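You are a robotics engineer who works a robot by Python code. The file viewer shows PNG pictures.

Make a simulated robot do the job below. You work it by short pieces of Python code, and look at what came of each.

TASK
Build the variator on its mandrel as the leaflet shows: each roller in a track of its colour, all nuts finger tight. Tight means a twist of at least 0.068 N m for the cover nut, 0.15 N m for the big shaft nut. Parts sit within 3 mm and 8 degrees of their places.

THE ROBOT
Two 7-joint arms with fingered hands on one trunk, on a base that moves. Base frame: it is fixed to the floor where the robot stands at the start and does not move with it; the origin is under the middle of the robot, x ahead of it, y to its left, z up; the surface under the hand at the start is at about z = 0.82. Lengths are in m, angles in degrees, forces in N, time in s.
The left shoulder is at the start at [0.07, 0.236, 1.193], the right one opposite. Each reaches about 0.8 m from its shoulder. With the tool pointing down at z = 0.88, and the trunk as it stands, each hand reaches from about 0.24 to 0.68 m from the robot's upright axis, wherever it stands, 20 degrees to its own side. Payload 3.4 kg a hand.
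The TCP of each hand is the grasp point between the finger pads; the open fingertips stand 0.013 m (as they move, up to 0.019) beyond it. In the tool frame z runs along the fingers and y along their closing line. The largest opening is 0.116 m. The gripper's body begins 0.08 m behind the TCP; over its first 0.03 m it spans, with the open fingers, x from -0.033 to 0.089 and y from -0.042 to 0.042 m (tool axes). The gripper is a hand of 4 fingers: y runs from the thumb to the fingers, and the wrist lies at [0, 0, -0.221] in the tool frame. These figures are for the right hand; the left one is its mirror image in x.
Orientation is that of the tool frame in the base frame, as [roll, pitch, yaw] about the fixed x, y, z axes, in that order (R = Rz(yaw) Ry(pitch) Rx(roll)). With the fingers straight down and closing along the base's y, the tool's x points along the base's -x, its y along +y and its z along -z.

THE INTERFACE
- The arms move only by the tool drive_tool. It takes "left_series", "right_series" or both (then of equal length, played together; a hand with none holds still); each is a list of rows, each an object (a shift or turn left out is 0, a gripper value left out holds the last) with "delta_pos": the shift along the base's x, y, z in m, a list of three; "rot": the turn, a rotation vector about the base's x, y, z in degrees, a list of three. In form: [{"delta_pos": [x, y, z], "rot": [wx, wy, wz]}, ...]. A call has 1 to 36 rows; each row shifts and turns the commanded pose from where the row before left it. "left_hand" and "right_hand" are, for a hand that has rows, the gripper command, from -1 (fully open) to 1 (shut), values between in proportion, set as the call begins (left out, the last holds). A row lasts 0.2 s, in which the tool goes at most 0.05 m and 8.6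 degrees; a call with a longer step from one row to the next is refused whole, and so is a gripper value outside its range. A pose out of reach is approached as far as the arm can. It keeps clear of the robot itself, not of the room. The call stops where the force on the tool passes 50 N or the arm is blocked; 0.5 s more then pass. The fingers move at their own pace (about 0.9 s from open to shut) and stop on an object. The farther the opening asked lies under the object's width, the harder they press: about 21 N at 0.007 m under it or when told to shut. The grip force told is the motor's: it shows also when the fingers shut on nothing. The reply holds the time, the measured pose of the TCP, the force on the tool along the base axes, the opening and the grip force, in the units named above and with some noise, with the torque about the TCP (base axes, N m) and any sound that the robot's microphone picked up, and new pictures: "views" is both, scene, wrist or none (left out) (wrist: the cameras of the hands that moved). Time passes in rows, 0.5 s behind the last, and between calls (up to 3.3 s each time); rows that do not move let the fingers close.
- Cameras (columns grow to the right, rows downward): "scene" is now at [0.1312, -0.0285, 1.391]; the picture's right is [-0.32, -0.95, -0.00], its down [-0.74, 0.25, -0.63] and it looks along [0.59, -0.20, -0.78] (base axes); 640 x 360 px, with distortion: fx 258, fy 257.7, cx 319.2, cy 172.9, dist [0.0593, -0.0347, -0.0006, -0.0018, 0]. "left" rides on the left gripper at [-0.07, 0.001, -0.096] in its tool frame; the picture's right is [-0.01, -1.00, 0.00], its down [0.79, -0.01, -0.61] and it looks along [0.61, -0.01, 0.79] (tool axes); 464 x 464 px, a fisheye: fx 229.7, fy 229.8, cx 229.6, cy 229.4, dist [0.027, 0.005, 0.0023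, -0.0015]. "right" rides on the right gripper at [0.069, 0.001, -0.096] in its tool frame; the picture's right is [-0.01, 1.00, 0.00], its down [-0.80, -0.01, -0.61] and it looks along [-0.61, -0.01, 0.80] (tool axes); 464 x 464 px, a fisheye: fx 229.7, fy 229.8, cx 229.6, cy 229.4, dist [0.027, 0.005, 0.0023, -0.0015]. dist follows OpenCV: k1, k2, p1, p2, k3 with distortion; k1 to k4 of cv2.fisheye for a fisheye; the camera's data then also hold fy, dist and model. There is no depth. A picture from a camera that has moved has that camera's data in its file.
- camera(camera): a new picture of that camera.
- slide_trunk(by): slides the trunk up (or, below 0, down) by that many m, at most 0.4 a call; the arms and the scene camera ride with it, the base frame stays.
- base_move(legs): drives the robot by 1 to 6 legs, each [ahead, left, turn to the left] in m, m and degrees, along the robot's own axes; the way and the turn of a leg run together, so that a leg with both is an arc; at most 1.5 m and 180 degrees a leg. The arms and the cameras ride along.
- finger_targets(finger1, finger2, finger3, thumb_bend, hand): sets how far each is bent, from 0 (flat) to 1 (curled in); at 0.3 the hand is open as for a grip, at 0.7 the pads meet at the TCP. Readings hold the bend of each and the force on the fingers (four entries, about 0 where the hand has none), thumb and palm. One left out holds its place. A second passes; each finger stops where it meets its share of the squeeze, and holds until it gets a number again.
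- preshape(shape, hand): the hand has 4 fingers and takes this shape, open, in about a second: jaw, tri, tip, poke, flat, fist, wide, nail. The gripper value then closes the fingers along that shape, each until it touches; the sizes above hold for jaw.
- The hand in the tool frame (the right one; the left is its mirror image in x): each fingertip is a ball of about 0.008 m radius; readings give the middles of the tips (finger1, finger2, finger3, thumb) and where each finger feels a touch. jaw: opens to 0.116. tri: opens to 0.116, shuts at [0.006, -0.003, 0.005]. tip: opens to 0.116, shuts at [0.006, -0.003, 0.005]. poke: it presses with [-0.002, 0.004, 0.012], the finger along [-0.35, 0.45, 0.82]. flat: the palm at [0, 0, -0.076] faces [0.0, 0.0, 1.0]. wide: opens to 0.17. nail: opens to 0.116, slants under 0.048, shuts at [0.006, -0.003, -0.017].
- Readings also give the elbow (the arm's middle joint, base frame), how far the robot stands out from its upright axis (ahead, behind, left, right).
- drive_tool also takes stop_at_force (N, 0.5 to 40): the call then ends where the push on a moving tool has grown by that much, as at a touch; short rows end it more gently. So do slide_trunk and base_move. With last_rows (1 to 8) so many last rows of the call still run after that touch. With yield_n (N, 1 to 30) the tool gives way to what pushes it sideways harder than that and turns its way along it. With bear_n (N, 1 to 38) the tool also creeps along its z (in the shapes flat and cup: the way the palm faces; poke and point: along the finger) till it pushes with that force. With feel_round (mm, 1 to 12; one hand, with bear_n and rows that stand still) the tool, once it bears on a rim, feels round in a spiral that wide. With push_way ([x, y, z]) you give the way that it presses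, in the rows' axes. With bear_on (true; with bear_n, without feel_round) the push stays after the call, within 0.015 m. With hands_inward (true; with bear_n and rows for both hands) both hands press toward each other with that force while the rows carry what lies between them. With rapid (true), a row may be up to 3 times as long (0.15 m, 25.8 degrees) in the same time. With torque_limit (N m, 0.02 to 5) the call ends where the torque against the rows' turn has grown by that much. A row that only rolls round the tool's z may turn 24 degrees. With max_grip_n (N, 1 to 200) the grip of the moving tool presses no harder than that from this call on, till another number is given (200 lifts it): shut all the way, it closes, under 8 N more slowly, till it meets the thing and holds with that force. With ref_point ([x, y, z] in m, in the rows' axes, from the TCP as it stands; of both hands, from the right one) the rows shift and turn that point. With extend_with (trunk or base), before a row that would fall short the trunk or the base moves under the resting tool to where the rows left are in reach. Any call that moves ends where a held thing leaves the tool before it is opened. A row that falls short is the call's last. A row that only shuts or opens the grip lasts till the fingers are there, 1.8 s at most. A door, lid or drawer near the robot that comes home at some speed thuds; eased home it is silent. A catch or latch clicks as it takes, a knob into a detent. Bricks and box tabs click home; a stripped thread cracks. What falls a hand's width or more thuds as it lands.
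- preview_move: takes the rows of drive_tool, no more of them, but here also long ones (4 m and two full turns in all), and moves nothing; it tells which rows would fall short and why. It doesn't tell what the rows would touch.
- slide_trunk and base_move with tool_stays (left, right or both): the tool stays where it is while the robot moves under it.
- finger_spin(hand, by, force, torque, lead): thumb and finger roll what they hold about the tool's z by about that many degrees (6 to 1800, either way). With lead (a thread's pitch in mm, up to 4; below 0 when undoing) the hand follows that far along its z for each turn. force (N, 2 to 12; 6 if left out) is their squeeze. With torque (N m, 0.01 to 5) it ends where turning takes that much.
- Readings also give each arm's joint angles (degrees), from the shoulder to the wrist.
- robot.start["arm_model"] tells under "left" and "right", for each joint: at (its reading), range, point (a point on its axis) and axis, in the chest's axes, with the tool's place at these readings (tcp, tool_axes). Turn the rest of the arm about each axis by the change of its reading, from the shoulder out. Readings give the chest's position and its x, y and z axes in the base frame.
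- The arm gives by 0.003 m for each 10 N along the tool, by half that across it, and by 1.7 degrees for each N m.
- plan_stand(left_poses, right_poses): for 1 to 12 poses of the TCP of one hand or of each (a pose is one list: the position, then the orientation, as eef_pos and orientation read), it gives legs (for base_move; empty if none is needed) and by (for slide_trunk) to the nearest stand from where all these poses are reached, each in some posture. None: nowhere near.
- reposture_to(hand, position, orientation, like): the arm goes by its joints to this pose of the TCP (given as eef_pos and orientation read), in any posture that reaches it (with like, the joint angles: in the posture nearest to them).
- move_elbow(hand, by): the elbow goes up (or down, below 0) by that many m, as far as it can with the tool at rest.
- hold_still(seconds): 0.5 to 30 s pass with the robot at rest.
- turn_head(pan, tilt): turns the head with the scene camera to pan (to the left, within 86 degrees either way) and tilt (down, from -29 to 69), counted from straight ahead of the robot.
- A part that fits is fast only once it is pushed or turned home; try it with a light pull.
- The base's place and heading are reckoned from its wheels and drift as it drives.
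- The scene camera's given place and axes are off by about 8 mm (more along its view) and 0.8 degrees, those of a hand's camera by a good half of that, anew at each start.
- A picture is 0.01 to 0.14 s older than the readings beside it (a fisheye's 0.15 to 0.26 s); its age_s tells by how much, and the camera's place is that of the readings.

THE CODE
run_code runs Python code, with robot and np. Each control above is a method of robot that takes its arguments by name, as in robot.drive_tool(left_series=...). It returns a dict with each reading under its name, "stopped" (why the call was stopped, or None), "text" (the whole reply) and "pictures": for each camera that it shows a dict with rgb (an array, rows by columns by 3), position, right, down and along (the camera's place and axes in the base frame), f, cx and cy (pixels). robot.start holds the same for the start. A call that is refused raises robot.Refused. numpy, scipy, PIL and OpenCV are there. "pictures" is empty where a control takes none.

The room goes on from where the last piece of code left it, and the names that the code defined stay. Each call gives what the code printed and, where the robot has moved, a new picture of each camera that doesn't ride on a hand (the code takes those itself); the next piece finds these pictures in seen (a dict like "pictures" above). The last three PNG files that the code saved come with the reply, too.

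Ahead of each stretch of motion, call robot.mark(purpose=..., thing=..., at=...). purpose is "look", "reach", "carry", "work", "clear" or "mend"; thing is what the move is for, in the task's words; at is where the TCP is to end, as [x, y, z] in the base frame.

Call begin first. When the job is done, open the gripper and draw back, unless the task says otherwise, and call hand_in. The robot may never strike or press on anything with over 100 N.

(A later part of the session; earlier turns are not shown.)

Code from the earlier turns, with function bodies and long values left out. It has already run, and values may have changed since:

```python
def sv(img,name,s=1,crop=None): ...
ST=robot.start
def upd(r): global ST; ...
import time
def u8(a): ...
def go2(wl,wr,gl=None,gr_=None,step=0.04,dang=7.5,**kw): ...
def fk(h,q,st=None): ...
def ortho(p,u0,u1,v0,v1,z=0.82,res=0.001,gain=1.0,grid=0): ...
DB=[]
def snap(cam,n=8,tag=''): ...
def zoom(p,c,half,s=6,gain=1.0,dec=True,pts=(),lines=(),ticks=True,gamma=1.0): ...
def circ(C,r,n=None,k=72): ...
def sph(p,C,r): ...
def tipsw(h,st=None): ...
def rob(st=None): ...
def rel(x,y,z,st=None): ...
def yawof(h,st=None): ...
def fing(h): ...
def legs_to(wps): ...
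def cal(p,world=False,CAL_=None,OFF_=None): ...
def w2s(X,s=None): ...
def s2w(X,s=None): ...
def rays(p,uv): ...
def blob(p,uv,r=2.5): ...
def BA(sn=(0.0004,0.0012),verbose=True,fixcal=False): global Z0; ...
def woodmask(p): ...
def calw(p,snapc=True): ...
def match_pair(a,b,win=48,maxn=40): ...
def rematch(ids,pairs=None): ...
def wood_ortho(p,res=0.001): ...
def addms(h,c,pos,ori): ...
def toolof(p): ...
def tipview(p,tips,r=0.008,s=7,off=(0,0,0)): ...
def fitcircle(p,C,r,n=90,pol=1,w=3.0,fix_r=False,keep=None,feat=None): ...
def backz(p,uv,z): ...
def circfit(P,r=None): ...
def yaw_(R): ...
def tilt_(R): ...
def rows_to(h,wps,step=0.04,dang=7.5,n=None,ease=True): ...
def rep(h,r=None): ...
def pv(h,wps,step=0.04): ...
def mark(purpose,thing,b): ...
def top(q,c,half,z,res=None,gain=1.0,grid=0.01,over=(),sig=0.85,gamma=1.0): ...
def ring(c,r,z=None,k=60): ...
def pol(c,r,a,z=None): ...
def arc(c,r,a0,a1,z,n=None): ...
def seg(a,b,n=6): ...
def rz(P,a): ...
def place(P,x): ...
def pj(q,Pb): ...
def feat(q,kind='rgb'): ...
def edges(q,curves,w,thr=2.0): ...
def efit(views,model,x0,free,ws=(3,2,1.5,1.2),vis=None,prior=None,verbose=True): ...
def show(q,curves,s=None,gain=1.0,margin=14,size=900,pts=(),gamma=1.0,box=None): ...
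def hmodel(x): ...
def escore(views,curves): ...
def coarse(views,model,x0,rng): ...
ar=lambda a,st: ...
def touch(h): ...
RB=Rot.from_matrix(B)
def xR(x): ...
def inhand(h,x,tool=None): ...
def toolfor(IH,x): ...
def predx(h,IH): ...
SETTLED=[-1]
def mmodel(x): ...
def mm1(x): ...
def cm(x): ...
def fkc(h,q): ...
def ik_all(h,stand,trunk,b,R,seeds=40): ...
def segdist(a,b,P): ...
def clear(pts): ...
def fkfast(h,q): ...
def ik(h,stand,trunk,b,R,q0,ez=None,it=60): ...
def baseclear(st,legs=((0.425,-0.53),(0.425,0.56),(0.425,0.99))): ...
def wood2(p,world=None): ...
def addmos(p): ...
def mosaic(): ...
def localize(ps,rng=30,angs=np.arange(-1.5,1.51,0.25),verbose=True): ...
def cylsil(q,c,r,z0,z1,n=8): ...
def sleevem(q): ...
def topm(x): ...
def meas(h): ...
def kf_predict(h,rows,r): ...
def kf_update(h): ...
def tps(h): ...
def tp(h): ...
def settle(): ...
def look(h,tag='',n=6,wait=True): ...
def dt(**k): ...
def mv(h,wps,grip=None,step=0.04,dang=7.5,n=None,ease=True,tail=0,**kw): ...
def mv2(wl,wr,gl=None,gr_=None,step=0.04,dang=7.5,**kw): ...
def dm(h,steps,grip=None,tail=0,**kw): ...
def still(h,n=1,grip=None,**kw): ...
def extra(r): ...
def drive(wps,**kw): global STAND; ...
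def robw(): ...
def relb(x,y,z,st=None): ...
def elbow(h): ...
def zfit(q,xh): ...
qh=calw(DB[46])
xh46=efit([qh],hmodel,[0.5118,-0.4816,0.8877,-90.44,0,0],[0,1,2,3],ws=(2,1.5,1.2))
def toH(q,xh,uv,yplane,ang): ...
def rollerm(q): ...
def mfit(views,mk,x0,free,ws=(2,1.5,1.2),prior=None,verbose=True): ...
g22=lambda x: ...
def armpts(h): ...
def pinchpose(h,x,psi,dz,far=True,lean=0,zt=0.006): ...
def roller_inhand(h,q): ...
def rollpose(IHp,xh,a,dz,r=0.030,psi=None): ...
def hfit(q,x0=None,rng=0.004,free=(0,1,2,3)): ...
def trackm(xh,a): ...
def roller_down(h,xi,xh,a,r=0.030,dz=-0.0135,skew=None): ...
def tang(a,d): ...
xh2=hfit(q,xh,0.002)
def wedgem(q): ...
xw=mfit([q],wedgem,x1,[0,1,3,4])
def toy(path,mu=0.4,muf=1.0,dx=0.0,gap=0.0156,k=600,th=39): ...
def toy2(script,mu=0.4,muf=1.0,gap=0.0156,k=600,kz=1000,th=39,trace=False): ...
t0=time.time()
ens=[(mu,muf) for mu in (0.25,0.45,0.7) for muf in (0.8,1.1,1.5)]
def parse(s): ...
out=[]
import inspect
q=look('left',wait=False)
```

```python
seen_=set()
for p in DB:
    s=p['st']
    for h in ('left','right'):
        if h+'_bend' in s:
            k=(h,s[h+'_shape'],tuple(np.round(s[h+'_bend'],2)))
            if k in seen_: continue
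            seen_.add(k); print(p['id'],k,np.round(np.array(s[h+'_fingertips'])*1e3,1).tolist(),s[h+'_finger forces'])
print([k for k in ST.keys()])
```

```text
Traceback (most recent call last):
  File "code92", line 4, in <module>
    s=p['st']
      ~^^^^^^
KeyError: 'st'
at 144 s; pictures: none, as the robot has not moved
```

```python
seen_=set()
for p in DB:
    s=p.get('st',{})
    for h in ('left','right'):
        if h+'_bend' in s:
            k=(h,s[h+'_shape'],tuple(float(x) for x in np.round(s[h+'_bend'],2)))
            if k in seen_: continue
            seen_.add(k); print(p['id'],k,np.round(np.array(s[h+'_fingertips'])*1e3,1).tolist(),s[h+'_finger forces'])
print([k for k in ST.keys()])
```

```text
11 ('left', 'tri', (0.3, 0.3, 0.3, 0.3)) [[-19.2, 66.0, 5.0], [19.0, 66.7, 5.1], [19.4, -66.2, 4.9], [-19.8, -66.3, 5.7]] [0.0, 0.0, 0.1, 0.0, 0.1, 0.0]
11 ('right', 'tip', (0.3, 0.3, 0.3, 0.3)) [[19.5, 67.0, 4.2], [-18.6, 66.4, 4.7], [-19.6, -65.8, 5.6], [18.8, -65.9, 5.0]] [0.0, 0.1, 0.1, 0.1, 0.0, 0.1]
14 ('left', 'tri', (0.33, 0.33, 0.33, 0.33)) [[-18.9, 60.9, 4.7], [18.9, 61.0, 4.9], [18.8, -61.2, 4.8], [-19.0, -62.2, 4.0]] [0.1, 0.1, 0.0, 0.0, 0.0, 0.0]
14 ('right', 'tip', (0.56, 0.56, 0.56, 0.56)) [[18.9, 27.8, 4.0], [-19.3, 28.0, 3.8], [-18.8, -27.9, 3.6], [18.3, -28.3, 4.3]] [0.0, 0.0, 0.0, 0.0, 0.0, 0.0]
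17 ('left', 'fingers', (0.24, 0.87, 0.23, 0.17)) [[-18.5, 71.8, 2.0], [18.9, -18.1, -16.6], [18.9, -71.6, 2.2], [-18.8, -71.9, 1.4]] [0.1, 0.1, 0.0, 0.1, 0.0, 0.0]
17 ('right', 'fingers', (0.83, 0.27, 0.33, 0.56)) [[18.5, -11.1, -12.8], [-19.3, 68.7, -0.3], [-18.5, -61.8, 2.5], [18.3, -28.3, 4.3]] [0.0, 0.1, 0.1, 0.0, 0.0, 0.1]
20 ('left', 'fingers', (0.24, 1.0, 0.23, 0.17)) [[-18.5, 71.8, 2.0], [19.2, -20.6, -40.3], [18.9, -71.6, 2.2], [-19.0, -72.7, 2.7]] [0.0, 0.0, 0.0, 0.0, 0.1, 0.1]
20 ('right', 'fingers', (0.85, 0.0, 0.12, 0.56)) [[19.0, -13.0, -14.7], [-19.1, 91.5, -10.5], [-18.7, -82.5, -3.9], [18.3, -28.3, 4.3]] [0.0, 0.1, 0.0, 0.0, 0.1, 0.0]
24 ('left', 'fingers', (0.25, 1.0, 0.38, 0.4)) [[-19.0, 70.5, 2.3], [19.2, -20.6, -40.3], [18.8, -54.5, 7.5], [-18.0, -41.4, 7.1]] [10.5, 0.1, 0.0, 0.0, 12.1, 0.0]
25 ('left', 'fingers', (0.22, 1.0, 0.45, 0.41)) [[-19.1, 73.4, 1.1], [19.2, -20.6, -40.3], [18.5, -44.0, 7.9], [-18.0, -38.1, 6.7]] [12.9, 0.1, 5.0, 0.0, 9.5, 0.0]
26 ('left', 'fingers', (0.4, 1.0, 0.52, 0.6)) [[-19.2, 49.7, 7.1], [19.2, -20.6, -40.3], [18.6, -34.1, 8.0], [-17.5, -24.7, 6.1]] [0.0, 0.0, 0.0, 0.0, 0.0, 0.1]
27 ('left', 'fingers', (0.24, 1.0, 0.32, 0.21)) [[-19.3, 71.4, 2.0], [19.2, -20.6, -40.3], [18.5, -63.4, 3.2], [-19.1, -71.2, 2.8]] [0.0, 0.0, 0.1, 0.1, 0.0, 0.0]
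29 ('left', 'fingers', (0.24, 1.0, 0.23, 0.22)) [[-19.3, 71.4, 2.0], [19.2, -20.6, -40.3], [19.1, -71.9, 2.5], [-19.1, -71.2, 2.8]] [0.1, 0.1, 0.0, 0.0, 0.1, 0.0]
30 ('left', 'fingers', (0.3, 1.0, 0.32, 0.31)) [[-18.9, 65.3, 3.1], [19.2, -20.6, -40.3], [19.3, -64.1, 4.4], [-18.9, -61.0, 6.7]] [3.0, 0.0, 0.7, 0.0, 3.7, 0.1]
31 ('left', 'fingers', (0.32, 1.0, 0.33, 0.36)) [[-19.4, 64.3, 3.3], [19.2, -20.6, -40.3], [18.9, -62.0, 3.3], [-18.0, -61.1, 4.6]] [3.9, 0.1, 3.0, 0.1, 0.8, 0.0]
32 ('left', 'fingers', (0.31, 1.0, 0.34, 0.35)) [[-19.4, 64.3, 3.3], [19.2, -20.6, -40.3], [18.7, -60.7, 3.8], [-19.3, -59.4, 4.4]] [7.0, 0.0, 5.4, 0.0, 2.6, 0.0]
33 ('left', 'fingers', (0.33, 1.0, 0.36, 0.33)) [[-18.9, 61.2, 4.6], [19.2, -20.6, -40.3], [19.0, -56.6, 4.9], [-19.4, -60.1, 5.1]] [4.1, 0.0, 4.7, 0.0, 0.1, 0.0]
35 ('left', 'wide', (0.0, 0.07, 0.0, 0.0)) [[-18.9, 94.3, -12.9], [18.8, 87.0, -6.2], [19.2, -93.7, -13.7], [-19.2, -94.8, -12.6]] [0.0, 0.0, 0.1, 0.0, 0.1, 0.0]
37 ('left', 'wide', (0.41, 0.33, 0.32, 0.41)) [[-18.7, 49.6, 5.5], [19.4, 60.8, 5.4], [18.4, -63.0, 4.7], [-18.9, -49.9, 5.3]] [18.3, 24.2, 22.4, 0.0, 19.7, 0.0]
39 ('left', 'wide', (0.41, 0.33, 0.33, 0.41)) [[-18.7, 49.1, 5.5], [19.4, 60.8, 5.4], [18.6, -61.9, 4.4], [-18.9, -49.9, 5.3]] [18.9, 23.8, 22.5, 0.1, 21.2, 0.0]
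41 ('left', 'wide', (0.42, 0.33, 0.33, 0.41)) [[-18.7, 49.1, 5.5], [19.4, 60.8, 5.4], [18.6, -61.9, 4.4], [-18.9, -49.9, 5.3]] [19.3, 23.1, 21.5, 0.0, 21.7, 0.0]
44 ('left', 'wide', (0.42, 0.33, 0.33, 0.4)) [[-18.7, 49.1, 5.5], [19.3, 62.4, 4.7], [18.6, -61.9, 4.4], [-18.9, -49.9, 5.3]] [18.4, 23.6, 20.2, 0.0, 23.0, 0.0]
48 ('left', 'wide', (0.21, 0.22, 0.21, 0.26)) [[-19.6, 74.0, 0.4], [19.7, 74.1, 0.2], [18.9, -73.9, 0.2], [-19.3, -74.3, 0.2]] [0.0, 0.1, 0.0, 0.1, 0.1, 0.1]
50 ('left', 'fingers', (0.09, 0.53, 0.53, 0.14)) [[-19.3, 84.0, -4.8], [18.4, 33.6, 4.7], [18.6, -32.7, 5.0], [-18.8, -83.8, -4.2]] [0.1, 0.0, 0.1, 0.1, 0.0, 0.0]
54 ('left', 'fingers', (0.09, 0.64, 0.63, 0.14)) [[-19.3, 84.0, -4.8], [18.9, 17.2, 3.5], [18.9, -18.0, 2.9], [-18.8, -83.8, -4.2]] [0.0, 5.3, 4.7, 0.1, 0.1, 0.0]
56 ('left', 'fingers', (0.09, 0.65, 0.63, 0.14)) [[-19.3, 84.0, -4.8], [18.9, 17.2, 3.5], [19.0, -17.6, 3.5], [-18.8, -83.8, -4.2]] [0.1, 4.8, 4.4, 0.0, 0.0, 0.0]
59 ('left', 'fingers', (0.09, 0.56, 0.56, 0.14)) [[-19.3, 84.0, -4.8], [19.0, 28.8, 5.6], [19.2, -28.5, 4.6], [-18.8, -83.8, -4.2]] [0.0, 0.0, 0.0, 0.1, 0.0, 0.0]
60 ('left', 'fingers', (0.0, 0.59, 0.59, 0.0)) [[-18.9, 93.9, -12.9], [18.9, 23.3, 5.0], [19.3, -24.0, 5.1], [-19.8, -91.5, -11.8]] [0.0, 0.0, 0.0, 0.0, 0.0, 0.0]
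61 ('left', 'fingers', (0.0, 0.59, 0.76, 0.0)) [[-18.9, 93.9, -12.9], [18.6, 24.1, 6.6], [18.5, -0.2, -5.2], [-19.8, -91.5, -11.8]] [0.1, 4.3, 4.3, 0.0, 0.0, 0.0]
62 ('left', 'fingers', (0.0, 0.62, 0.71, 0.0)) [[-18.9, 93.9, -12.9], [19.1, 17.8, 7.9], [18.7, -7.1, 2.2], [-19.8, -91.5, -11.8]] [0.0, 4.4, 4.4, 0.1, 0.0, 0.1]
63 ('left', 'fingers', (0.0, 0.59, 0.62, 0.0)) [[-18.9, 93.9, -12.9], [19.0, 23.0, 8.4], [18.6, -20.8, 1.5], [-19.8, -91.5, -11.8]] [0.0, 0.3, 0.1, 0.1, 0.0, 0.0]
64 ('left', 'fingers', (0.0, 0.67, 0.67, 0.0)) [[-18.9, 93.9, -12.9], [18.8, 13.5, 5.0], [19.0, -13.1, 5.3], [-19.8, -91.5, -11.8]] [0.0, 6.6, 6.8, 0.0, 0.0, 0.0]
66 ('left', 'fingers', (0.0, 0.68, 0.65, 0.0)) [[-18.9, 93.9, -12.9], [19.2, 10.7, 4.3], [19.5, -14.5, 5.6], [-19.8, -91.5, -11.8]] [0.0, 6.2, 5.6, 0.1, 0.0, 0.0]
68 ('left', 'fingers', (0.0, 0.65, 0.69, 0.0)) [[-18.9, 93.9, -12.9], [20.1, 14.6, 5.6], [18.8, -9.9, 4.1], [-19.8, -91.5, -11.8]] [0.0, 4.9, 5.2, 0.0, 0.0, 0.0]
69 ('left', 'fingers', (0.0, 0.66, 0.66, 0.0)) [[-18.9, 93.9, -12.9], [18.3, 14.0, 3.9], [18.8, -14.1, 3.1], [-19.8, -91.5, -11.8]] [0.0, 0.0, 0.0, 0.0, 0.1, 0.0]
['stopped', 'text', 't', 'left_eef_pos', 'left_orientation', 'left_contact_force', 'left_mean force', 'left_moment', 'left_width', 'left_gripper_force', 'left_shape', 'left_bend', 'left_finger forces', 'left_fingertips', 'left_joint angles', 'left_elbow', 'right_eef_pos', 'right_orientation', 'right_contact_force', 'right_mean force', 'right_moment', 'right_width', 'right_gripper_force', 'right_shape', 'right_bend', 'right_finger forces', 'right_fingertips', 'right_joint angles', 'right_elbow', "left joints allow a turn about the tool's z of", 'trunk travel left (down, up)', 'robot x, y, heading', 'stands out', 'chest position', 'chest axes', 'head pan,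 tilt', 'pictures']
at 144 s; pictures: none, as the robot has not moved
```

```python
print(toy2([(0,-23,19,8.2),(0,-20,19,8.2),(0,-18,19,8.2),(0,-16,19,8.2),(0,-14,19,8.2),(0,-12,19,8.2),(0,-10,19,8.2),(0,-8,19,8.2),(0,-7,19,8.2),(0,-7,19,14)],k=2500,trace=True))
for z in (7.5,8.2,9,9.5):
  for yr in (17,19,21):
    for sq in (4,6,9):
        yl=yr-29.6+sq
        out=[parse(toy2([(-2.5,-23,yr,z),(-2.5,yl,yr,z),(-2.5,yl,yr,z+8)],mu=mu,muf=muf,k=2000,kz=1500)) for mu,muf in ens]
        print(z,yr,sq,' '.join('%3d/%4.1f'%(o[0],o[2]) for o in out))
b,R=tp('left'); a=150+(xh2[3]+90+60)%120-60
print(rz(b+(RB*R).apply([0.019,0,0.0045])-xh2[:3],-a))
```

```text
[ 0.  -1.5  3.9] 40
[0.  0.3 5.2] 46
[0.  1.1 5.8] 44
[0.  1.9 6.5] 39
[0.  3.  7.4] 31
[0.  4.4 8.1] 22
[0.  5.4 8.6] 14
[0.  5.8 8.7] 11
[ 0.   6.  13.5] 4
a  1 y  6.0 z 13.5
7.5 17 4   1/15.1   3/13.0   5/11.7   1/15.2   2/14.2   3/13.1   0/15.5   1/14.8   2/13.6
7.5 17 6   0/15.5   1/14.5   1/13.4   0/15.5   0/14.8   1/13.9   0/15.8   0/15.2   0/14.3
7.5 17 9   0/15.9   0/15.2   0/14.8   0/15.9   0/15.4   0/14.7   0/16.1   0/15.7   0/15.1
7.5 19 4   1/15.3   4/13.6  19/11.0   0/15.8   1/15.0   2/14.0   0/17.6   0/16.2   0/15.4
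7.5 19 6   0/15.8   1/14.5   3/12.7   0/16.1   0/15.4   0/14.6   0/17.6   0/16.2   0/15.7
7.5 19 9   0/16.1   0/15.4   0/14.5   0/16.3   0/15.8   0/15.2   0/17.6   0/16.2   0/16.0
7.5 21 4  11/20.4  13/17.4  27/15.3   0/17.2   0/16.2   0/15.2  -1/19.1   0/17.5   0/15.4
7.5 21 6  37/20.8   8/17.9   0/ 9.0   0/17.3   0/16.3   0/15.5   0/19.1   0/17.5   0/15.7
7.5 21 9  31/18.6   6/17.8   0/ 9.0   0/17.6   0/16.6   0/15.8   0/19.0  -3/ 9.4   0/15.9
8.2 17 4   1/15.5   3/13.3   3/13.0   1/15.6   2/14.6   3/13.4   0/16.0   1/15.4   1/14.0
8.2 17 6   0/15.9   1/15.1   1/14.2   0/15.9   0/15.1   1/14.2   0/16.3   0/15.8   0/14.7
8.2 17 9   0/16.2   0/15.7   0/15.4   0/16.2   0/15.7   0/15.1   0/16.5   0/16.3   0/15.5
8.2 19 4   0/16.1   3/14.4   3/14.1   0/16.2   1/15.5   2/14.4   0/18.1   0/16.6   0/15.9
8.2 19 6   0/16.3   1/15.3   1/14.9   0/16.4   0/15.8   0/15.0   0/18.1   0/16.6   0/16.2
8.2 19 9   0/16.5   0/15.9   0/15.6   0/16.5   0/16.2   0/15.6   0/18.1   0/16.6   0/16.4
8.2 21 4   1/20.0   4/15.6   2/14.5   0/17.9   0/16.4   0/15.7  -1/19.7   0/17.9   0/15.7
8.2 21 6   0/20.0   1/15.8   1/14.5   0/17.9   0/16.4   0/15.9   0/19.8   0/18.0   0/15.9
8.2 21 9   0/20.0   0/15.7   0/14.4   0/17.6   0/16.2   0/16.0   0/19.6   0/15.0   0/16.2
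9 17 4  33/ 9.6  35/ 9.7  34/ 9.8   5/11.4   9/11.0   9/10.7   1/15.5   2/13.7   3/12.7
9 17 6   4/11.6  13/10.9  23/10.1   1/15.1   2/13.1   2/13.0   0/16.0   0/15.1   1/13.7
9 17 9   0/15.7   0/14.3   0/13.9   0/16.1   0/15.0   0/14.3   0/16.4   0/15.8   0/14.8
9 19 4  13/11.3  22/11.2  28/10.7   1/16.2   2/15.3   3/13.7   0/16.9   0/15.7   1/14.5
9 19 6   2/13.9   2/13.8   3/12.9   0/16.4   0/15.8   1/14.7   0/16.9   0/16.1   0/15.2
9 19 9   0/16.3   0/15.5   0/15.1   0/16.6   0/16.2   0/15.5   0/16.9   0/16.4   0/15.8
9 21 4   3/14.7   5/13.6   4/13.0   0/17.3   0/16.2   0/15.5   0/17.9   0/16.6   0/16.1
9 21 6   0/16.0   2/14.8   1/14.0   0/17.3   0/16.3   0/15.9   0/18.0   0/16.6   0/16.2
9 21 9   0/16.3   0/15.5   0/14.7   0/17.0   0/16.5   0/16.2   0/17.8   0/17.0   0/16.3
9.5 17 4  33/ 9.3  38/ 9.8  41/ 9.9  31/ 9.5  35/ 9.7  42/ 9.9  22/ 9.0  24/ 9.2  27/ 9.3
9.5 17 6  30/ 9.3  32/ 9.8  33/10.2  32/ 9.9  35/ 9.9  38/10.1  20/ 9.4  23/ 9.6  23/ 9.6
9.5 17 9  19/ 8.6  23/10.4  25/10.7  24/10.4  31/10.3  31/10.1   0/14.4   0/13.0   0/12.9
9.5 19 4  31/ 9.7  31/10.0  33/10.5   4/11.7   6/11.6   8/11.2   1/12.7   5/10.6   5/10.5
9.5 19 6   7/ 8.8  27/11.0  32/11.3   0/16.1   2/13.6   1/13.4   0/15.2   1/13.6   1/12.6
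9.5 19 9   0/ 9.0  24/11.1  26/11.2   0/16.4   0/15.5   0/14.5   0/16.0   0/15.0   0/14.0
9.5 21 4  24/11.0  40/11.4  42/11.4   0/16.4   1/15.8   2/14.3   0/15.8   1/14.7   1/13.0
9.5 21 6   0/ 9.0  20/10.9  75/ 9.5   0/16.5   0/16.2   0/15.1   0/16.2   0/15.4   1/13.7
9.5 21 9   0/ 9.0   1/ 9.2   0/ 9.0   0/16.6   0/16.4   0/15.7   0/16.4   0/16.0   0/14.7
[ 0.0288 -0.0006  0.0019]
at 144 s; pictures: none, as the robot has not moved
```

```python
aT=150+(xh2[3]+90+60)%120-60
def trk(P,xh,a): return rz(np.asarray(P)-xh[:3],-(a+(xh[3]+90+60)%120-60))
def tipsb(h):
    b,R=tp(h); return b+(RB*R).apply(np.array(ST[h+'_fingertips']))
b,R=tp('left'); d=rz([0,-0.0034,-0.0075],aT)
mark('mend','red roller aslant in its track',b+d+[0,0,-0.003])
upd(robot.finger_targets(hand='left',finger2=0.565))
dm('left',[([d[0],d[1],-0.002],0,1),([0,0,d[2]+0.002],0,3)],stop_at_force=2.5)
q=look('left'); fing('left'); touch('left')
xh3=hfit(q,xh2,0.002)
print(np.round(trk(tipsb('left'),xh3,150)*1e3,1))
xw3=mfit([q],wedgem,xw,[0,1,3,4]); print(trk(xw3[:3],xh3,150)*1e3)
sv(show(q,wedgem(q)(xw3)+trackm(xh3,150)+hmodel(xh3),box=np.concatenate(trackm(xh3,150)),margin=55),'b.png')
```

```text
left t=146.3 at [ 0.4743 -0.4525  0.885 ] yaw 149.9 tilt [-0.2 -0.2] F [-0.1  0.2  0.2] M [0.01 0.   0.03] w 0.1712 g 0.1 j [  90  139 -106  120  -98   76   58]
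left fingers w 0.1712 bend [0.0, 0.56, 0.66, 0.0] tips [[-0.0189, 0.0939, -0.0129], [0.019, 0.0284, 0.0051], [0.0188, -0.0141, 0.0031], [-0.0198, -0.0915, -0.0118]] ff [0.0, 0.0, 0.0, 0.1, 0.0, 0.0]
touch None meanF [-0.04 -0.1   0.05]
fit [0.515, -0.4798, 0.8863, -89.8879, 0.0, 0.0] n 318 med px 0.28 sd [0.11, 0.1, 0.14, 0.13]
[[ 67.4  89.5  12.7]
 [ 29.4  24.2  -5.8]
 [ 29.4 -18.3  -4. ]
 [ 67.8 -95.9  10.6]]
fit [0.4846, -0.465, 0.8726, 52.9315, 37.9815, 0.0] n 113 med px 0.50 sd [0.19, 0.15, 2.03, 1.29]
[ 33.7506   2.2585 -13.7055]
at 147 s; pictures: scene, b.png
```

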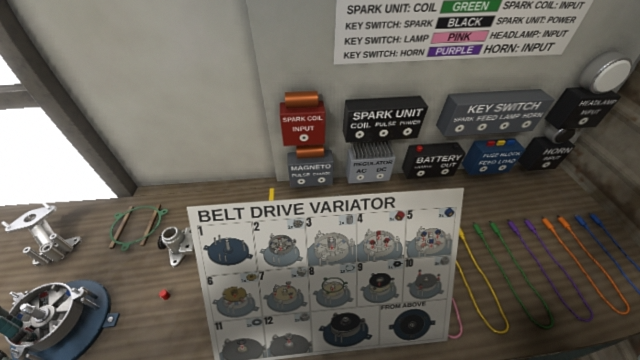

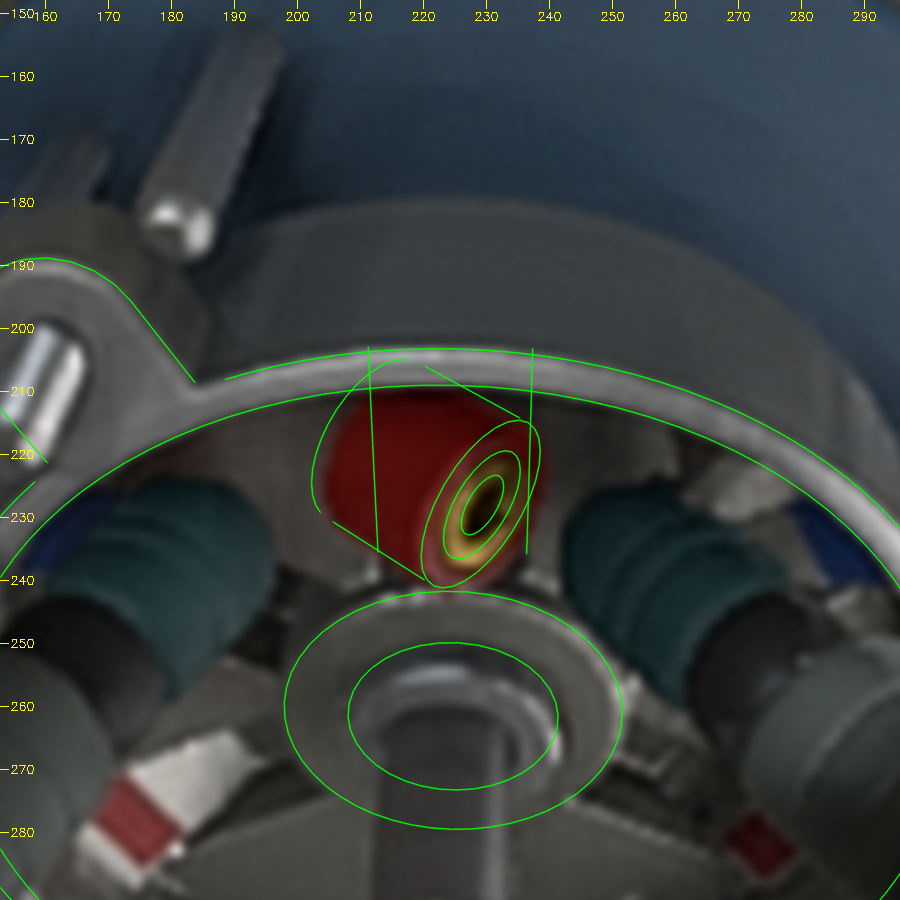

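```python
ax=rz([1,0,0],aT)
dm('left',[([0,0,-0.0025],ax*2.4,2),([0,0,-0.0018],0,2)],stop_at_force=2.0,tail=2)
touch('left'); fing('left')
q=look('left',wait=False); xh3=hfit(q,xh2,0.002)
print(np.round(trk(tipsb('left'),xh3,150)*1e3,1))
sv(show(q,trackm(xh3,150),box=np.concatenate(trackm(xh3,150)),margin=55),'b.png')
```

```text
left t=148.2 at [ 0.4756 -0.4528  0.8844] yaw 149.9 tilt [-1.  -2.1] F [-0.3  0.3 -0.6] M [ 0.04 -0.01 -0.01] w 0.1712 g 0.2 j [  90  138 -106  119  -96   76   56] STOP: stopped in row 4 (left hand): the force on the tool changed by as much as was asked; the commanded pose now lies on the row's line, as far along as the tool got
touch None meanF None
left fingers w 0.1712 bend [0.0, 0.56, 0.66, 0.0] tips [[-0.0189, 0.0939, -0.0129], [0.019, 0.0284, 0.0051], [0.0188, -0.0141, 0.0031], [-0.0198, -0.0915, -0.0118]] ff [0.0, 0.0, 0.3, 0.0, 0.0, 0.0]
fit [0.5159, -0.4799, 0.8868, -89.8254, 0.0, 0.0] n 341 med px 0.27 sd [0.12, 0.09, 0.15, 0.14]
[[ 67.8  89.8  14.3]
 [ 29.6  25.2  -6.3]
 [ 29.5 -17.3  -6. ]
 [ 67.8 -95.4   5.6]]
at 148 s; pictures: scene, b.png
```

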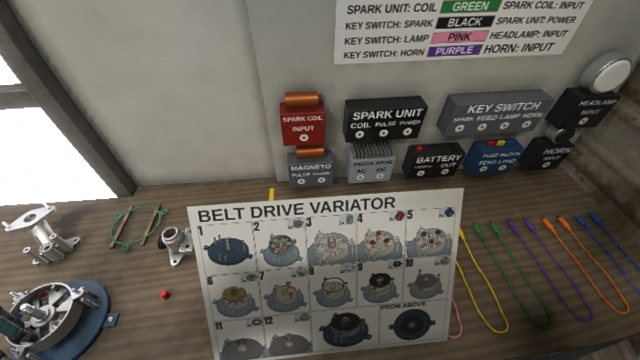

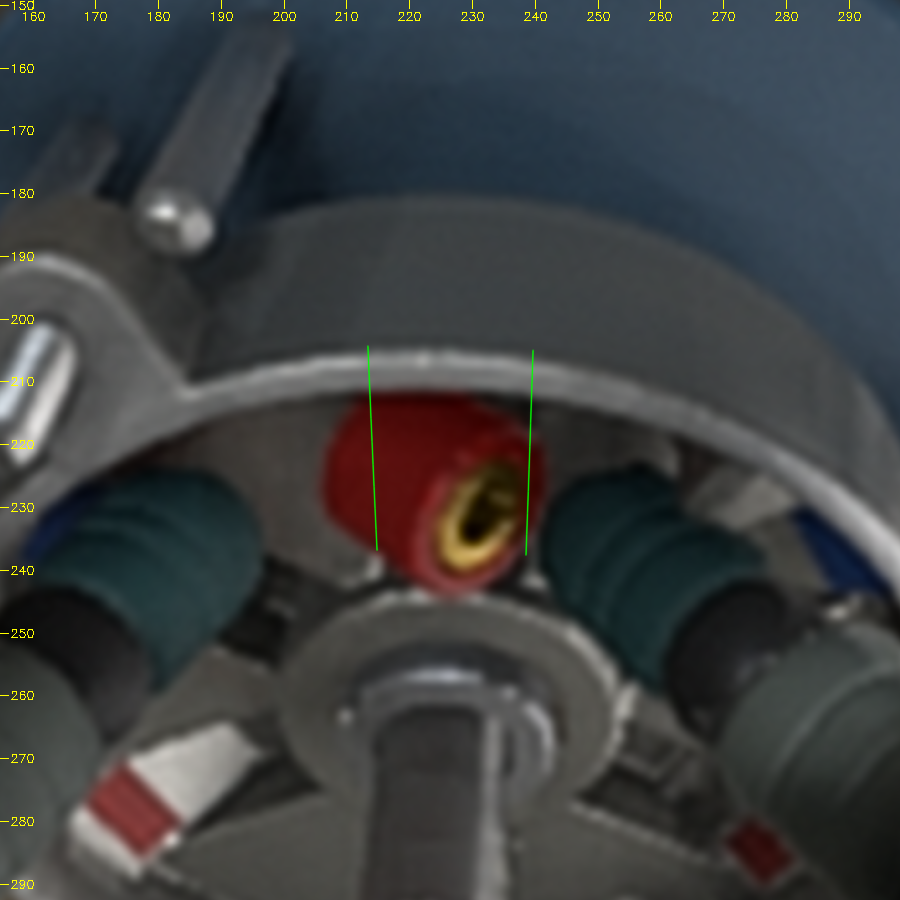

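```python
SETTLED[0]=-1
q=look('left',n=10); xh3=hfit(q,xh2,0.002); fing('left'); touch('left')
print(np.round(trk(tipsb('left'),xh3,150)*1e3,1))
xw3=mfit([q],wedgem,xw,[0,1,3,4]); print(trk(xw3[:3],xh3,150)*1e3)
sv(show(q,[],box=np.concatenate(trackm(xh3,150)),margin=50,gain=1.6) if False else zoom(q,(245,225),45,10,1.7),'a.png')
sv(show(q,wedgem(q)(xw3)+trackm(xh3,150),box=np.concatenate(trackm(xh3,150)),margin=20,gain=1.5),'b.png')
for x in (-4.5,-6):
  for z in (8.2,9):
    for yr in (17,19):
        yl=yr-29.6+8
        out=[parse(toy2([(x,-23,yr,z),(x,yl,yr,z),(x,yl,yr,z+8)],mu=mu,muf=muf,k=2000,kz=1500)) for mu,muf in ens]
        print(x,z,yr,' '.join('%3d/%4.1f'%(o[0],o[2]) for o in out))
```

```text
fit [0.5157, -0.4798, 0.8873, -90.0026, 0.0, 0.0] n 337 med px 0.27 sd [0.11, 0.09, 0.14, 0.18]
left fingers w 0.1712 bend [0.0, 0.56, 0.65, 0.0] tips [[-0.0189, 0.0939, -0.0129], [0.019, 0.0284, 0.0051], [0.0192, -0.0155, 0.0052], [-0.0198, -0.0915, -0.0118]] ff [0.0, 0.0, 1.3, 0.0, 0.0, 0.1]
touch [None, None, [0.0161, -0.0179, 0.0114], None] meanF [0.41 0.23 0.7 ]
[[ 67.3  90.   13.8]
 [ 29.2  25.3  -6.8]
 [ 28.9 -18.5  -8.7]
 [ 67.8 -95.2   5.1]]
fit [0.4849, -0.4648, 0.8726, 61.1485, 38.2594, 0.0] n 100 med px 0.38 sd [0.17, 0.24, 1.7, 1.71]
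[ 34.1763   2.4831 -14.6946]
-4.5 8.2 17  21/ 8.1  18/ 8.2  29/ 7.9   0/15.2   0/14.1   0/13.2   0/16.0   0/15.1   0/14.2
-4.5 8.2 19   0/ 9.0   0/ 9.0   0/ 9.0   0/15.9   0/14.8   0/13.8   0/16.3   0/15.8   0/14.9
-4.5 9 17   2/ 8.9  20/ 8.1  14/ 8.9  23/ 9.4  27/10.0  31/10.7   0/14.6   0/13.0   0/12.5
-4.5 9 19  21/ 8.5   0/ 9.0  23/ 8.2   0/14.3   1/13.8   1/12.7   0/16.0   0/15.1   0/13.6
-6 8.2 17  34/ 7.1  27/ 7.3  27/ 7.2  22/ 7.8  15/ 8.9  45/ 7.0   0/15.0   0/13.6   0/12.6
-6 8.2 19  34/ 7.6  32/ 6.9  31/ 6.0  -6/-107.9  -7/ 8.2  29/ 8.4   0/15.7   0/14.6   0/13.1
-6 9 17  43/ 7.3  32/ 7.0  33/ 6.9  22/ 9.1  21/ 9.2  22/ 9.2  30/ 7.2  30/ 7.1  31/ 7.0
-6 9 19  36/ 7.8  35/ 5.6  37/ 5.7   5/ 9.3   2/ 9.2  54/10.9  29/ 7.2  30/ 7.0  31/ 6.7
at 149 s; pictures: scene, a.png, b.png
```

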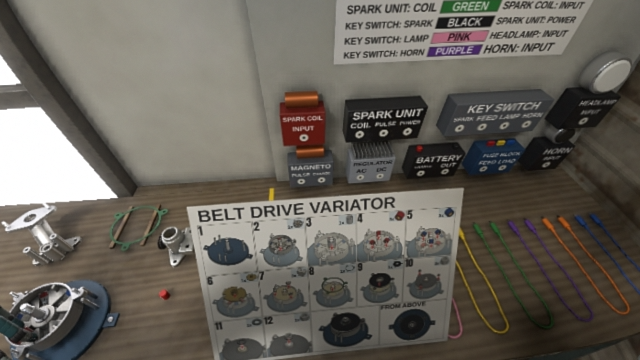

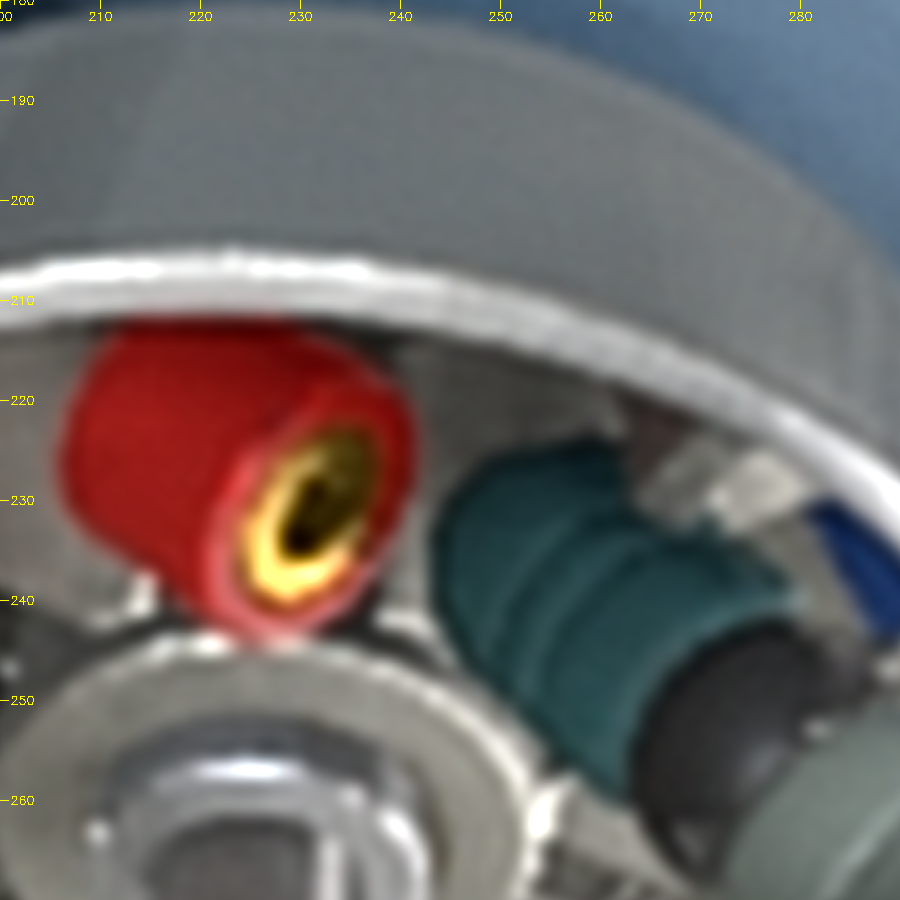

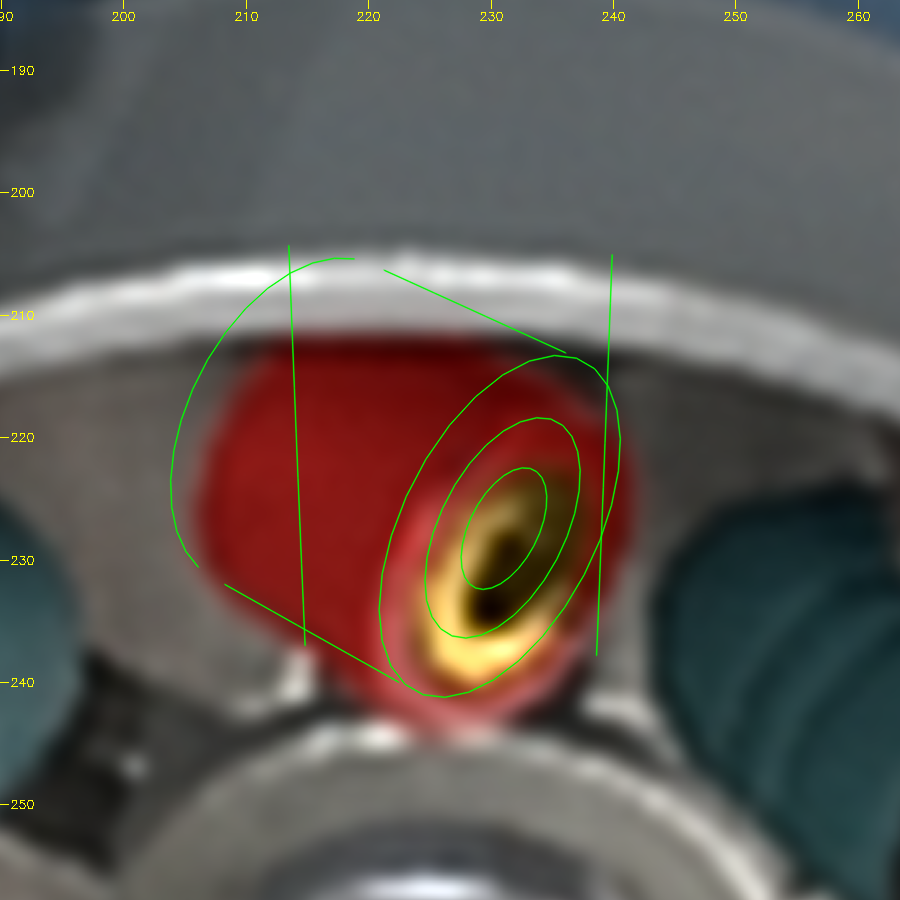

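```python
dm('left',[([0,0,-0.0005],ax*-2.4,2)],tail=1)
fing('left'); touch('left')
upd(robot.finger_targets(hand='left',finger2=0.70))
fing('left'); touch('left')
q=look('left',n=8); xh3=hfit(q,xh2,0.002); fing('left'); touch('left')
print(np.round(trk(tipsb('left'),xh3,150)*1e3,1))
sv(show(q,trackm(xh3,150),box=np.concatenate(trackm(xh3,150)),margin=35,gain=1.5),'b.png')
```

```text
left t=150.0 at [ 0.4756 -0.4528  0.8839] yaw 149.9 tilt [ 0.2 -0. ] F [-0.2 -0.6  0.8] M [ 0.01 -0.02 -0.01] w 0.1712 g 0.1 j [  89  139 -107  120  -98   75   58]
left fingers w 0.1712 bend [0.0, 0.56, 0.65, 0.0] tips [[-0.0189, 0.0939, -0.0129], [0.019, 0.0284, 0.0051], [0.0192, -0.0155, 0.0052], [-0.0198, -0.0915, -0.0118]] ff [0.0, 0.1, 0.7, 0.1, 0.1, 0.1]
touch [None, None, [0.0144, -0.0189, 0.0058], None] meanF None
left fingers w 0.1712 bend [0.0, 0.62, 0.67, 0.0] tips [[-0.0189, 0.0939, -0.0129], [0.0188, 0.0192, 0.0079], [0.019, -0.012, 0.0037], [-0.0198, -0.0915, -0.0118]] ff [0.0, 6.7, 0.0, 0.0, 0.1, 0.1]
touch [None, [0.0184, 0.0211, 0.0161], None, None] meanF [-0.42 -0.94  3.65]
fit [0.5159, -0.4789, 0.8862, -90.0399, 0.0, 0.0] n 344 med px 0.29 sd [0.11, 0.1, 0.15, 0.1]
left fingers w 0.1712 bend [0.0, 0.62, 0.66, 0.0] tips [[-0.0189, 0.0939, -0.0129], [0.0188, 0.0192, 0.0079], [0.0191, -0.014, 0.0043], [-0.0198, -0.0915, -0.0118]] ff [0.0, 6.7, 0.0, 0.0, 0.1, 0.0]
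touch [None, [0.0181, 0.0214, 0.0168], None, None] meanF [-1.51 -2.74  6.27]
[[ 67.4  92.1  12.3]
 [ 29.4  17.7  -8.8]
 [ 29.  -15.5  -5.4]
 [ 67.7 -93.3  10.1]]
at 152 s; pictures: scene, b.png
```

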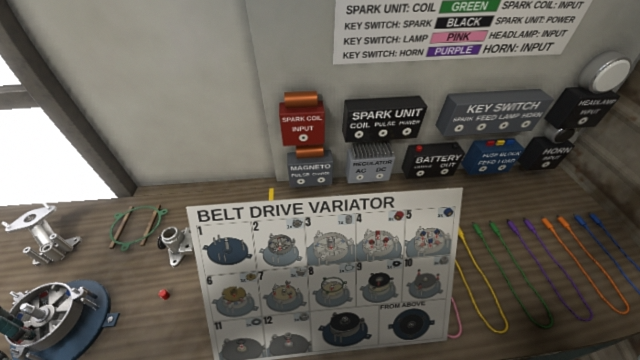

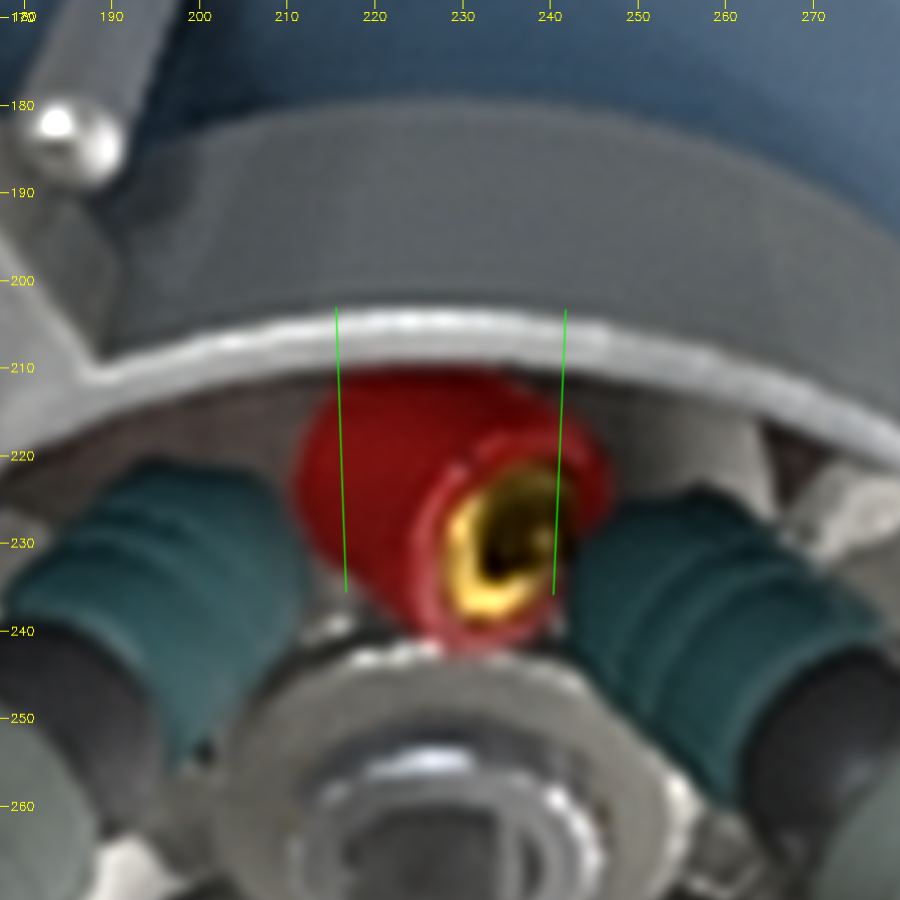

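```python
src=inspect.getsource(toy2).replace('def toy2','def toy3').replace('[[x,yl,z,x,yr,z] for x,yl,yr,z in script]','[[x,yl,z,x,yr,zr] for x,yl,yr,z,zr in script]')
exec(src)
for x in (-3,):
  for zl in (8,9):
    for zr in (9,11,13,15):
      for yr in (15.5,17.5,19.5,21.5):
        yl=yr-29.6+8
        out=[parse(toy3([(x,-23,yr,zl,zr),(x,yl,yr,zl,zr),(x,yl,yr,zl+8,zr+8)],mu=mu,muf=muf,k=2000,kz=1500)) for mu,muf in ens]
        print(x,zl,zr,yr,' '.join('%3d/%4.1f'%(o[0],o[2]) for o in out))
```

```text
-3 8 9 15.5   3/15.5   3/14.3   3/13.7   3/15.7   3/14.7   3/14.1   3/16.0   3/15.4   3/14.6
-3 8 9 17.5   3/16.3   3/15.6   3/14.8   3/16.3   3/15.9   3/15.0   2/16.5   3/16.3   3/15.6
-3 8 9 19.5   3/16.5   3/15.9   4/14.5   3/16.5   3/16.3   3/15.9   2/17.3   2/16.4   3/16.1
-3 8 9 21.5   0/ 9.0   5/17.3   4/15.7  -3/11.9   1/14.4   2/14.3   2/19.0   2/17.5   3/15.8
-3 8 11 15.5   9/14.0  11/13.1  12/ 8.3   9/15.5   9/14.4   9/14.0   8/16.0   8/15.4   9/14.6
-3 8 11 17.5   9/15.7   9/15.2   6/ 8.9   8/16.3   9/15.9   9/15.1   8/16.4   8/16.2   8/15.8
-3 8 11 19.5   9/16.7   9/16.1   5/ 9.6   8/16.5   8/16.4   8/16.0   8/16.7   8/16.6   8/16.2
-3 8 11 21.5   9/18.4   9/16.5   9/15.1  16/13.5   0/ 9.0   8/15.0   0/ 9.0   0/ 9.0   8/15.8
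-3 8 13 15.5  50/11.1  11/ 8.2  44/11.3  14/15.6  14/14.7  14/14.3  14/15.9  14/15.5  14/14.7
-3 8 13 17.5  15/15.7   4/ 8.9  50/11.1  14/16.4  14/16.1  14/15.4  14/16.5  14/16.1  14/15.9
-3 8 13 19.5  14/17.0  15/16.4  25/14.8  14/16.6  14/16.5  14/16.2  14/16.0  14/16.6  14/16.3
-3 8 13 21.5   0/ 9.0  14/16.9  14/15.8  13/13.6  14/15.8  14/15.6   0/ 9.0   0/ 9.0  14/15.9
-3 8 15 15.5  49/11.2  18/ 8.5  72/ 9.4  19/15.9  19/15.2  19/14.6  19/15.9  19/15.7  19/14.9
-3 8 15 17.5  20/16.3   0/ 9.0  80/ 8.4  19/16.4  19/16.3  19/15.8  19/16.6  19/16.2  19/16.0
-3 8 15 19.5  19/17.3  20/16.9  31/15.0  19/16.7  19/16.7  19/16.5   0/ 9.0  19/16.8  19/16.5
-3 8 15 21.5   0/ 9.0   0/ 9.0  19/16.1   0/ 9.0  19/16.5  19/16.2   0/ 9.1   0/ 9.0  19/16.3
-3 9 9 15.5  17/ 7.9  30/ 9.7  31/ 9.8   1/11.9   1/11.3   4/10.4   0/15.2   0/13.8   0/13.4
-3 9 9 17.5   9/ 8.7   4/ 8.8  28/10.9   0/15.9   0/14.6   0/13.8   0/16.4   0/15.6   0/14.4
-3 9 9 19.5   0/ 9.0  17/10.7  28/11.8   0/16.5   0/16.1   0/15.1   0/16.6   0/16.3   0/15.6
-3 9 9 21.5   0/15.7   5/14.7   0/ 9.0   0/17.0   0/16.1   0/15.8   0/17.4   0/16.8   0/16.0
-3 9 11 15.5  21/ 7.9  33/10.6  35/10.9  22/10.8  29/10.5  31/10.5   6/15.1   6/13.8   6/13.5
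-3 9 11 17.5   7/ 8.9  28/11.3  34/11.6   6/16.0   6/14.9   6/14.2   5/16.3   6/15.5   6/14.4
-3 9 11 19.5   0/ 9.0  16/10.6  33/12.6   6/16.6   6/16.2   6/15.3   5/16.6   5/16.3   5/15.7
-3 9 11 21.5   6/16.6   6/16.1   6/ 9.8   5/16.8   5/16.4   5/16.0   5/17.3   5/16.7   5/16.2
-3 9 13 15.5  13/ 8.1  49/11.2  45/11.3  13/12.8  13/12.6  13/12.3  11/15.2  12/13.9  12/13.6
-3 9 13 17.5   1/ 9.0  38/11.4  39/12.7  11/16.2  12/15.1  12/14.4  11/16.3  11/15.6  11/14.5
-3 9 13 19.5   0/ 9.0   0/ 9.0  78/ 9.0  11/16.7  11/16.4  11/15.6  11/16.7  11/16.5  11/15.8
-3 9 13 21.5  11/17.0  12/16.2   7/ 9.9  11/16.9  11/16.7  11/16.3  11/16.9  11/16.9  11/16.5
-3 9 15 15.5  21/ 7.9  81/ 8.3  50/12.5  19/13.3  19/13.2  19/12.9  17/15.4  17/14.1  17/13.8
-3 9 15 17.5  50/11.1  78/ 8.6  50/12.3  17/16.5  17/15.5  17/14.7  16/16.4  16/15.7  17/14.7
-3 9 15 19.5  17/17.2   0/ 9.0  81/ 8.3  16/17.0  16/16.7  17/15.9  16/16.9  16/16.6  16/16.1
-3 9 15 21.5  17/17.4  17/16.9  19/10.8  16/17.3  16/17.0  16/16.6  16/17.3  16/17.1  16/16.8
at 152 s; pictures: none, as the robot has not moved
```

```python
for zl,zr in ((8,10),(8,12),(8.6,11)):
  for D in (2,3,4,5):
    for name,sc in (('R closes',lambda:[(-3,-22,15.5,zl,zr),(-3,-17.7,15.5,zl,zr),(-3,-17.7+D,15.5+D,zl,zr),(-3,-17.7+D,-17.7+D+22,zl,zr),(-3,-17.7+D,-17.7+D+22,zl+8,zr+8)]),
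                    ('R closes+go',lambda:[(-3,-22,15.5,zl,zr),(-3,-17.7,15.5,zl,zr),(-3,-17.7+D,15.5+D,zl,zr),(-3,-17.7+D,12.5+D,zl,zr),(-3,-14.7+D,15.5+D,zl,zr),(-3,-14.7+D,-14.7+D+22,zl,zr),(-3,-14.7+D,-14.7+D+22,zl+8,zr+8)]),
                    ('L closes',lambda:[(-3,-22,15.5,zl,zr),(-3,-17.7,15.5,zl,zr),(-3,-17.7+D,15.5+D,zl,zr),(-3,15.5+D-22,15.5+D,zl+1.5,zr),(-3,15.5+D-22,15.5+D,zl+9.5,zr+8)])):
        out=[parse(toy3(sc(),mu=mu,muf=muf,k=2000,kz=1500)) for mu,muf in ens]
        print(zl,zr,D,'%-12s'%name,' '.join('%3d/%4.1f'%(o[0],o[2]) for o in out))
```

```text
8 10 2 R closes      45/ 3.5  43/ 3.6  43/ 3.6  48/ 3.5  46/ 3.5  41/ 3.6  56/ 4.7  68/ 5.2  49/ 4.1
8 10 2 R closes+go   55/ 3.6  55/ 3.6  54/ 3.5  51/ 6.2  49/ 5.9  50/ 5.7   5/16.4   6/14.3   6/14.0
8 10 2 L closes       1/16.3   1/15.7   2/15.1   1/16.4   1/15.8   1/15.2   1/17.1   1/16.4   1/15.8
8 10 3 R closes      48/ 3.5  47/ 3.5  47/ 3.5  55/ 3.6  56/ 3.8  45/ 3.5   6/12.5   6/12.4   6/12.2
8 10 3 R closes+go   26/ 6.6  43/ 6.4  53/ 3.6   6/14.4   6/14.2   6/13.9   5/15.4   5/15.6   5/15.1
8 10 3 L closes       1/16.6   1/16.1   1/15.3   1/16.5   1/16.3   1/15.6   1/17.9   1/16.8   1/16.2
8 10 4 R closes      54/ 3.5  54/ 3.5  52/ 3.5   7/11.5   7/11.2   7/10.7   5/14.9   6/13.8   6/13.6
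8 10 4 R closes+go    6/14.2   6/13.3  41/ 6.9   5/15.6   5/15.8   6/14.6   5/15.2   5/14.9   5/15.1
8 10 4 L closes       1/16.7   1/16.3   1/15.4   1/16.4   1/16.4   1/16.0   1/17.7   1/16.4   1/16.3
8 10 5 R closes      56/ 3.6  51/ 3.5  53/ 3.5   6/14.1   6/14.0   6/13.6   5/14.4   5/15.1   6/14.3
8 10 5 R closes+go    6/15.2   6/14.5   6/12.8   5/15.7   5/15.4   5/15.2   5/ 7.9   5/15.0   5/14.6
8 10 5 L closes       1/16.9   1/16.4   1/15.2   1/17.3   1/16.1   1/16.0   1/18.6   1/15.2   1/16.1
8 12 2 R closes      49/ 3.5  48/ 3.5  47/ 3.5  52/ 3.5  48/ 3.5  46/ 3.5  67/ 4.8  68/ 4.8  61/ 4.2
8 12 2 R closes+go   56/ 3.6  56/ 3.6  56/ 3.6  12/12.2  12/12.0  12/11.6  11/16.0  11/14.7  11/13.8
8 12 2 L closes       7/15.7   7/15.4  22/13.6   7/16.4   7/16.0   7/15.2   7/17.0   7/16.4   7/16.0
8 12 3 R closes      55/ 3.6  53/ 3.5  51/ 3.5  62/ 4.0  62/ 4.4  53/ 3.5  11/12.4  11/12.3  11/12.1
8 12 3 R closes+go   37/ 6.2  59/ 4.3  58/ 4.2  11/15.3  11/14.2  11/13.8  11/15.0  11/14.6  11/15.1
8 12 3 L closes       7/16.4   7/15.9  32/11.3   7/16.6   7/16.3   7/15.7   6/17.5   7/16.9   7/16.3
8 12 4 R closes      56/ 3.6  56/ 3.6  54/ 3.6  57/ 5.7  65/ 5.6  45/ 8.2  11/15.4  11/13.7  11/13.4
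8 12 4 R closes+go   52/ 6.4  34/ 6.2  50/ 5.3  11/14.7  11/14.5  11/14.6 -14/ 6.9  11/14.6  11/14.9
8 12 4 L closes       7/16.9   7/16.3   0/ 9.0   7/16.5   7/16.5   7/16.1   7/15.9   7/16.2   7/16.4
8 12 5 R closes      57/ 3.7  57/ 3.7  56/ 3.6  11/13.9  11/13.7  11/13.3  11/14.3  11/14.7  11/14.5
8 12 5 R closes+go   28/ 9.7  31/ 6.5  42/ 6.1  11/15.4  11/14.0  11/13.7   7/ 7.8  11/14.8  11/14.5
8 12 5 L closes       7/17.0   7/16.4   0/ 9.0   0/ 9.0   7/15.9   7/16.1  -1/ 9.2   7/15.5   7/16.1
8.6 11 2 R closes      44/ 3.5  43/ 3.6  44/ 3.5  48/ 3.5  44/ 3.5  41/ 3.6  47/ 3.5  48/ 3.5  47/ 3.5
8.6 11 2 R closes+go   56/ 3.6  56/ 3.6  55/ 3.6  54/ 4.5  57/ 4.2  59/ 3.8   7/12.5   7/12.3   7/12.1
8.6 11 2 L closes       3/14.9   3/14.3  38/11.4   2/16.3   3/15.3   3/14.8   2/16.5   2/16.1   2/15.2
8.6 11 3 R closes      49/ 3.5  48/ 3.5  46/ 3.5  49/ 3.5  48/ 3.5  46/ 3.5  58/ 3.7  58/ 4.1  56/ 4.0
8.6 11 3 R closes+go   56/ 3.6  57/ 3.7  57/ 3.7  38/ 6.2  45/ 5.9  49/ 5.3   7/15.4   7/14.2   7/13.9
8.6 11 3 L closes       3/15.7   3/15.2   4/ 8.9   2/16.5   2/16.1   3/15.2   2/17.2   2/16.4   2/15.9
8.6 11 4 R closes      54/ 3.6  53/ 3.5  51/ 3.5  51/ 4.1  56/ 3.9  54/ 3.5  19/10.1  18/10.1  16/ 9.9
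8.6 11 4 R closes+go   31/ 6.2  53/ 5.1  54/ 4.8   7/14.6   7/14.4   7/14.0   6/17.1   6/16.1   6/15.0
8.6 11 4 L closes       3/16.3   3/15.5   0/ 9.0   2/16.6   2/16.4   2/15.7   2/17.6   2/16.5   2/16.2
8.6 11 5 R closes      56/ 3.6  56/ 3.6  53/ 3.5  50/ 5.8  50/ 5.8  50/ 5.5   7/13.8   7/13.7   7/13.4
8.6 11 5 R closes+go   17/ 6.8  42/ 6.2  46/ 5.7   6/16.5   6/15.6   7/14.7   6/15.6   6/14.8   6/14.8
8.6 11 5 L closes       3/16.7   9/15.4  32/11.3   2/17.2   2/16.3   2/16.0   2/16.9   2/16.6   2/16.3
at 152 s; pictures: none, as the robot has not moved
```

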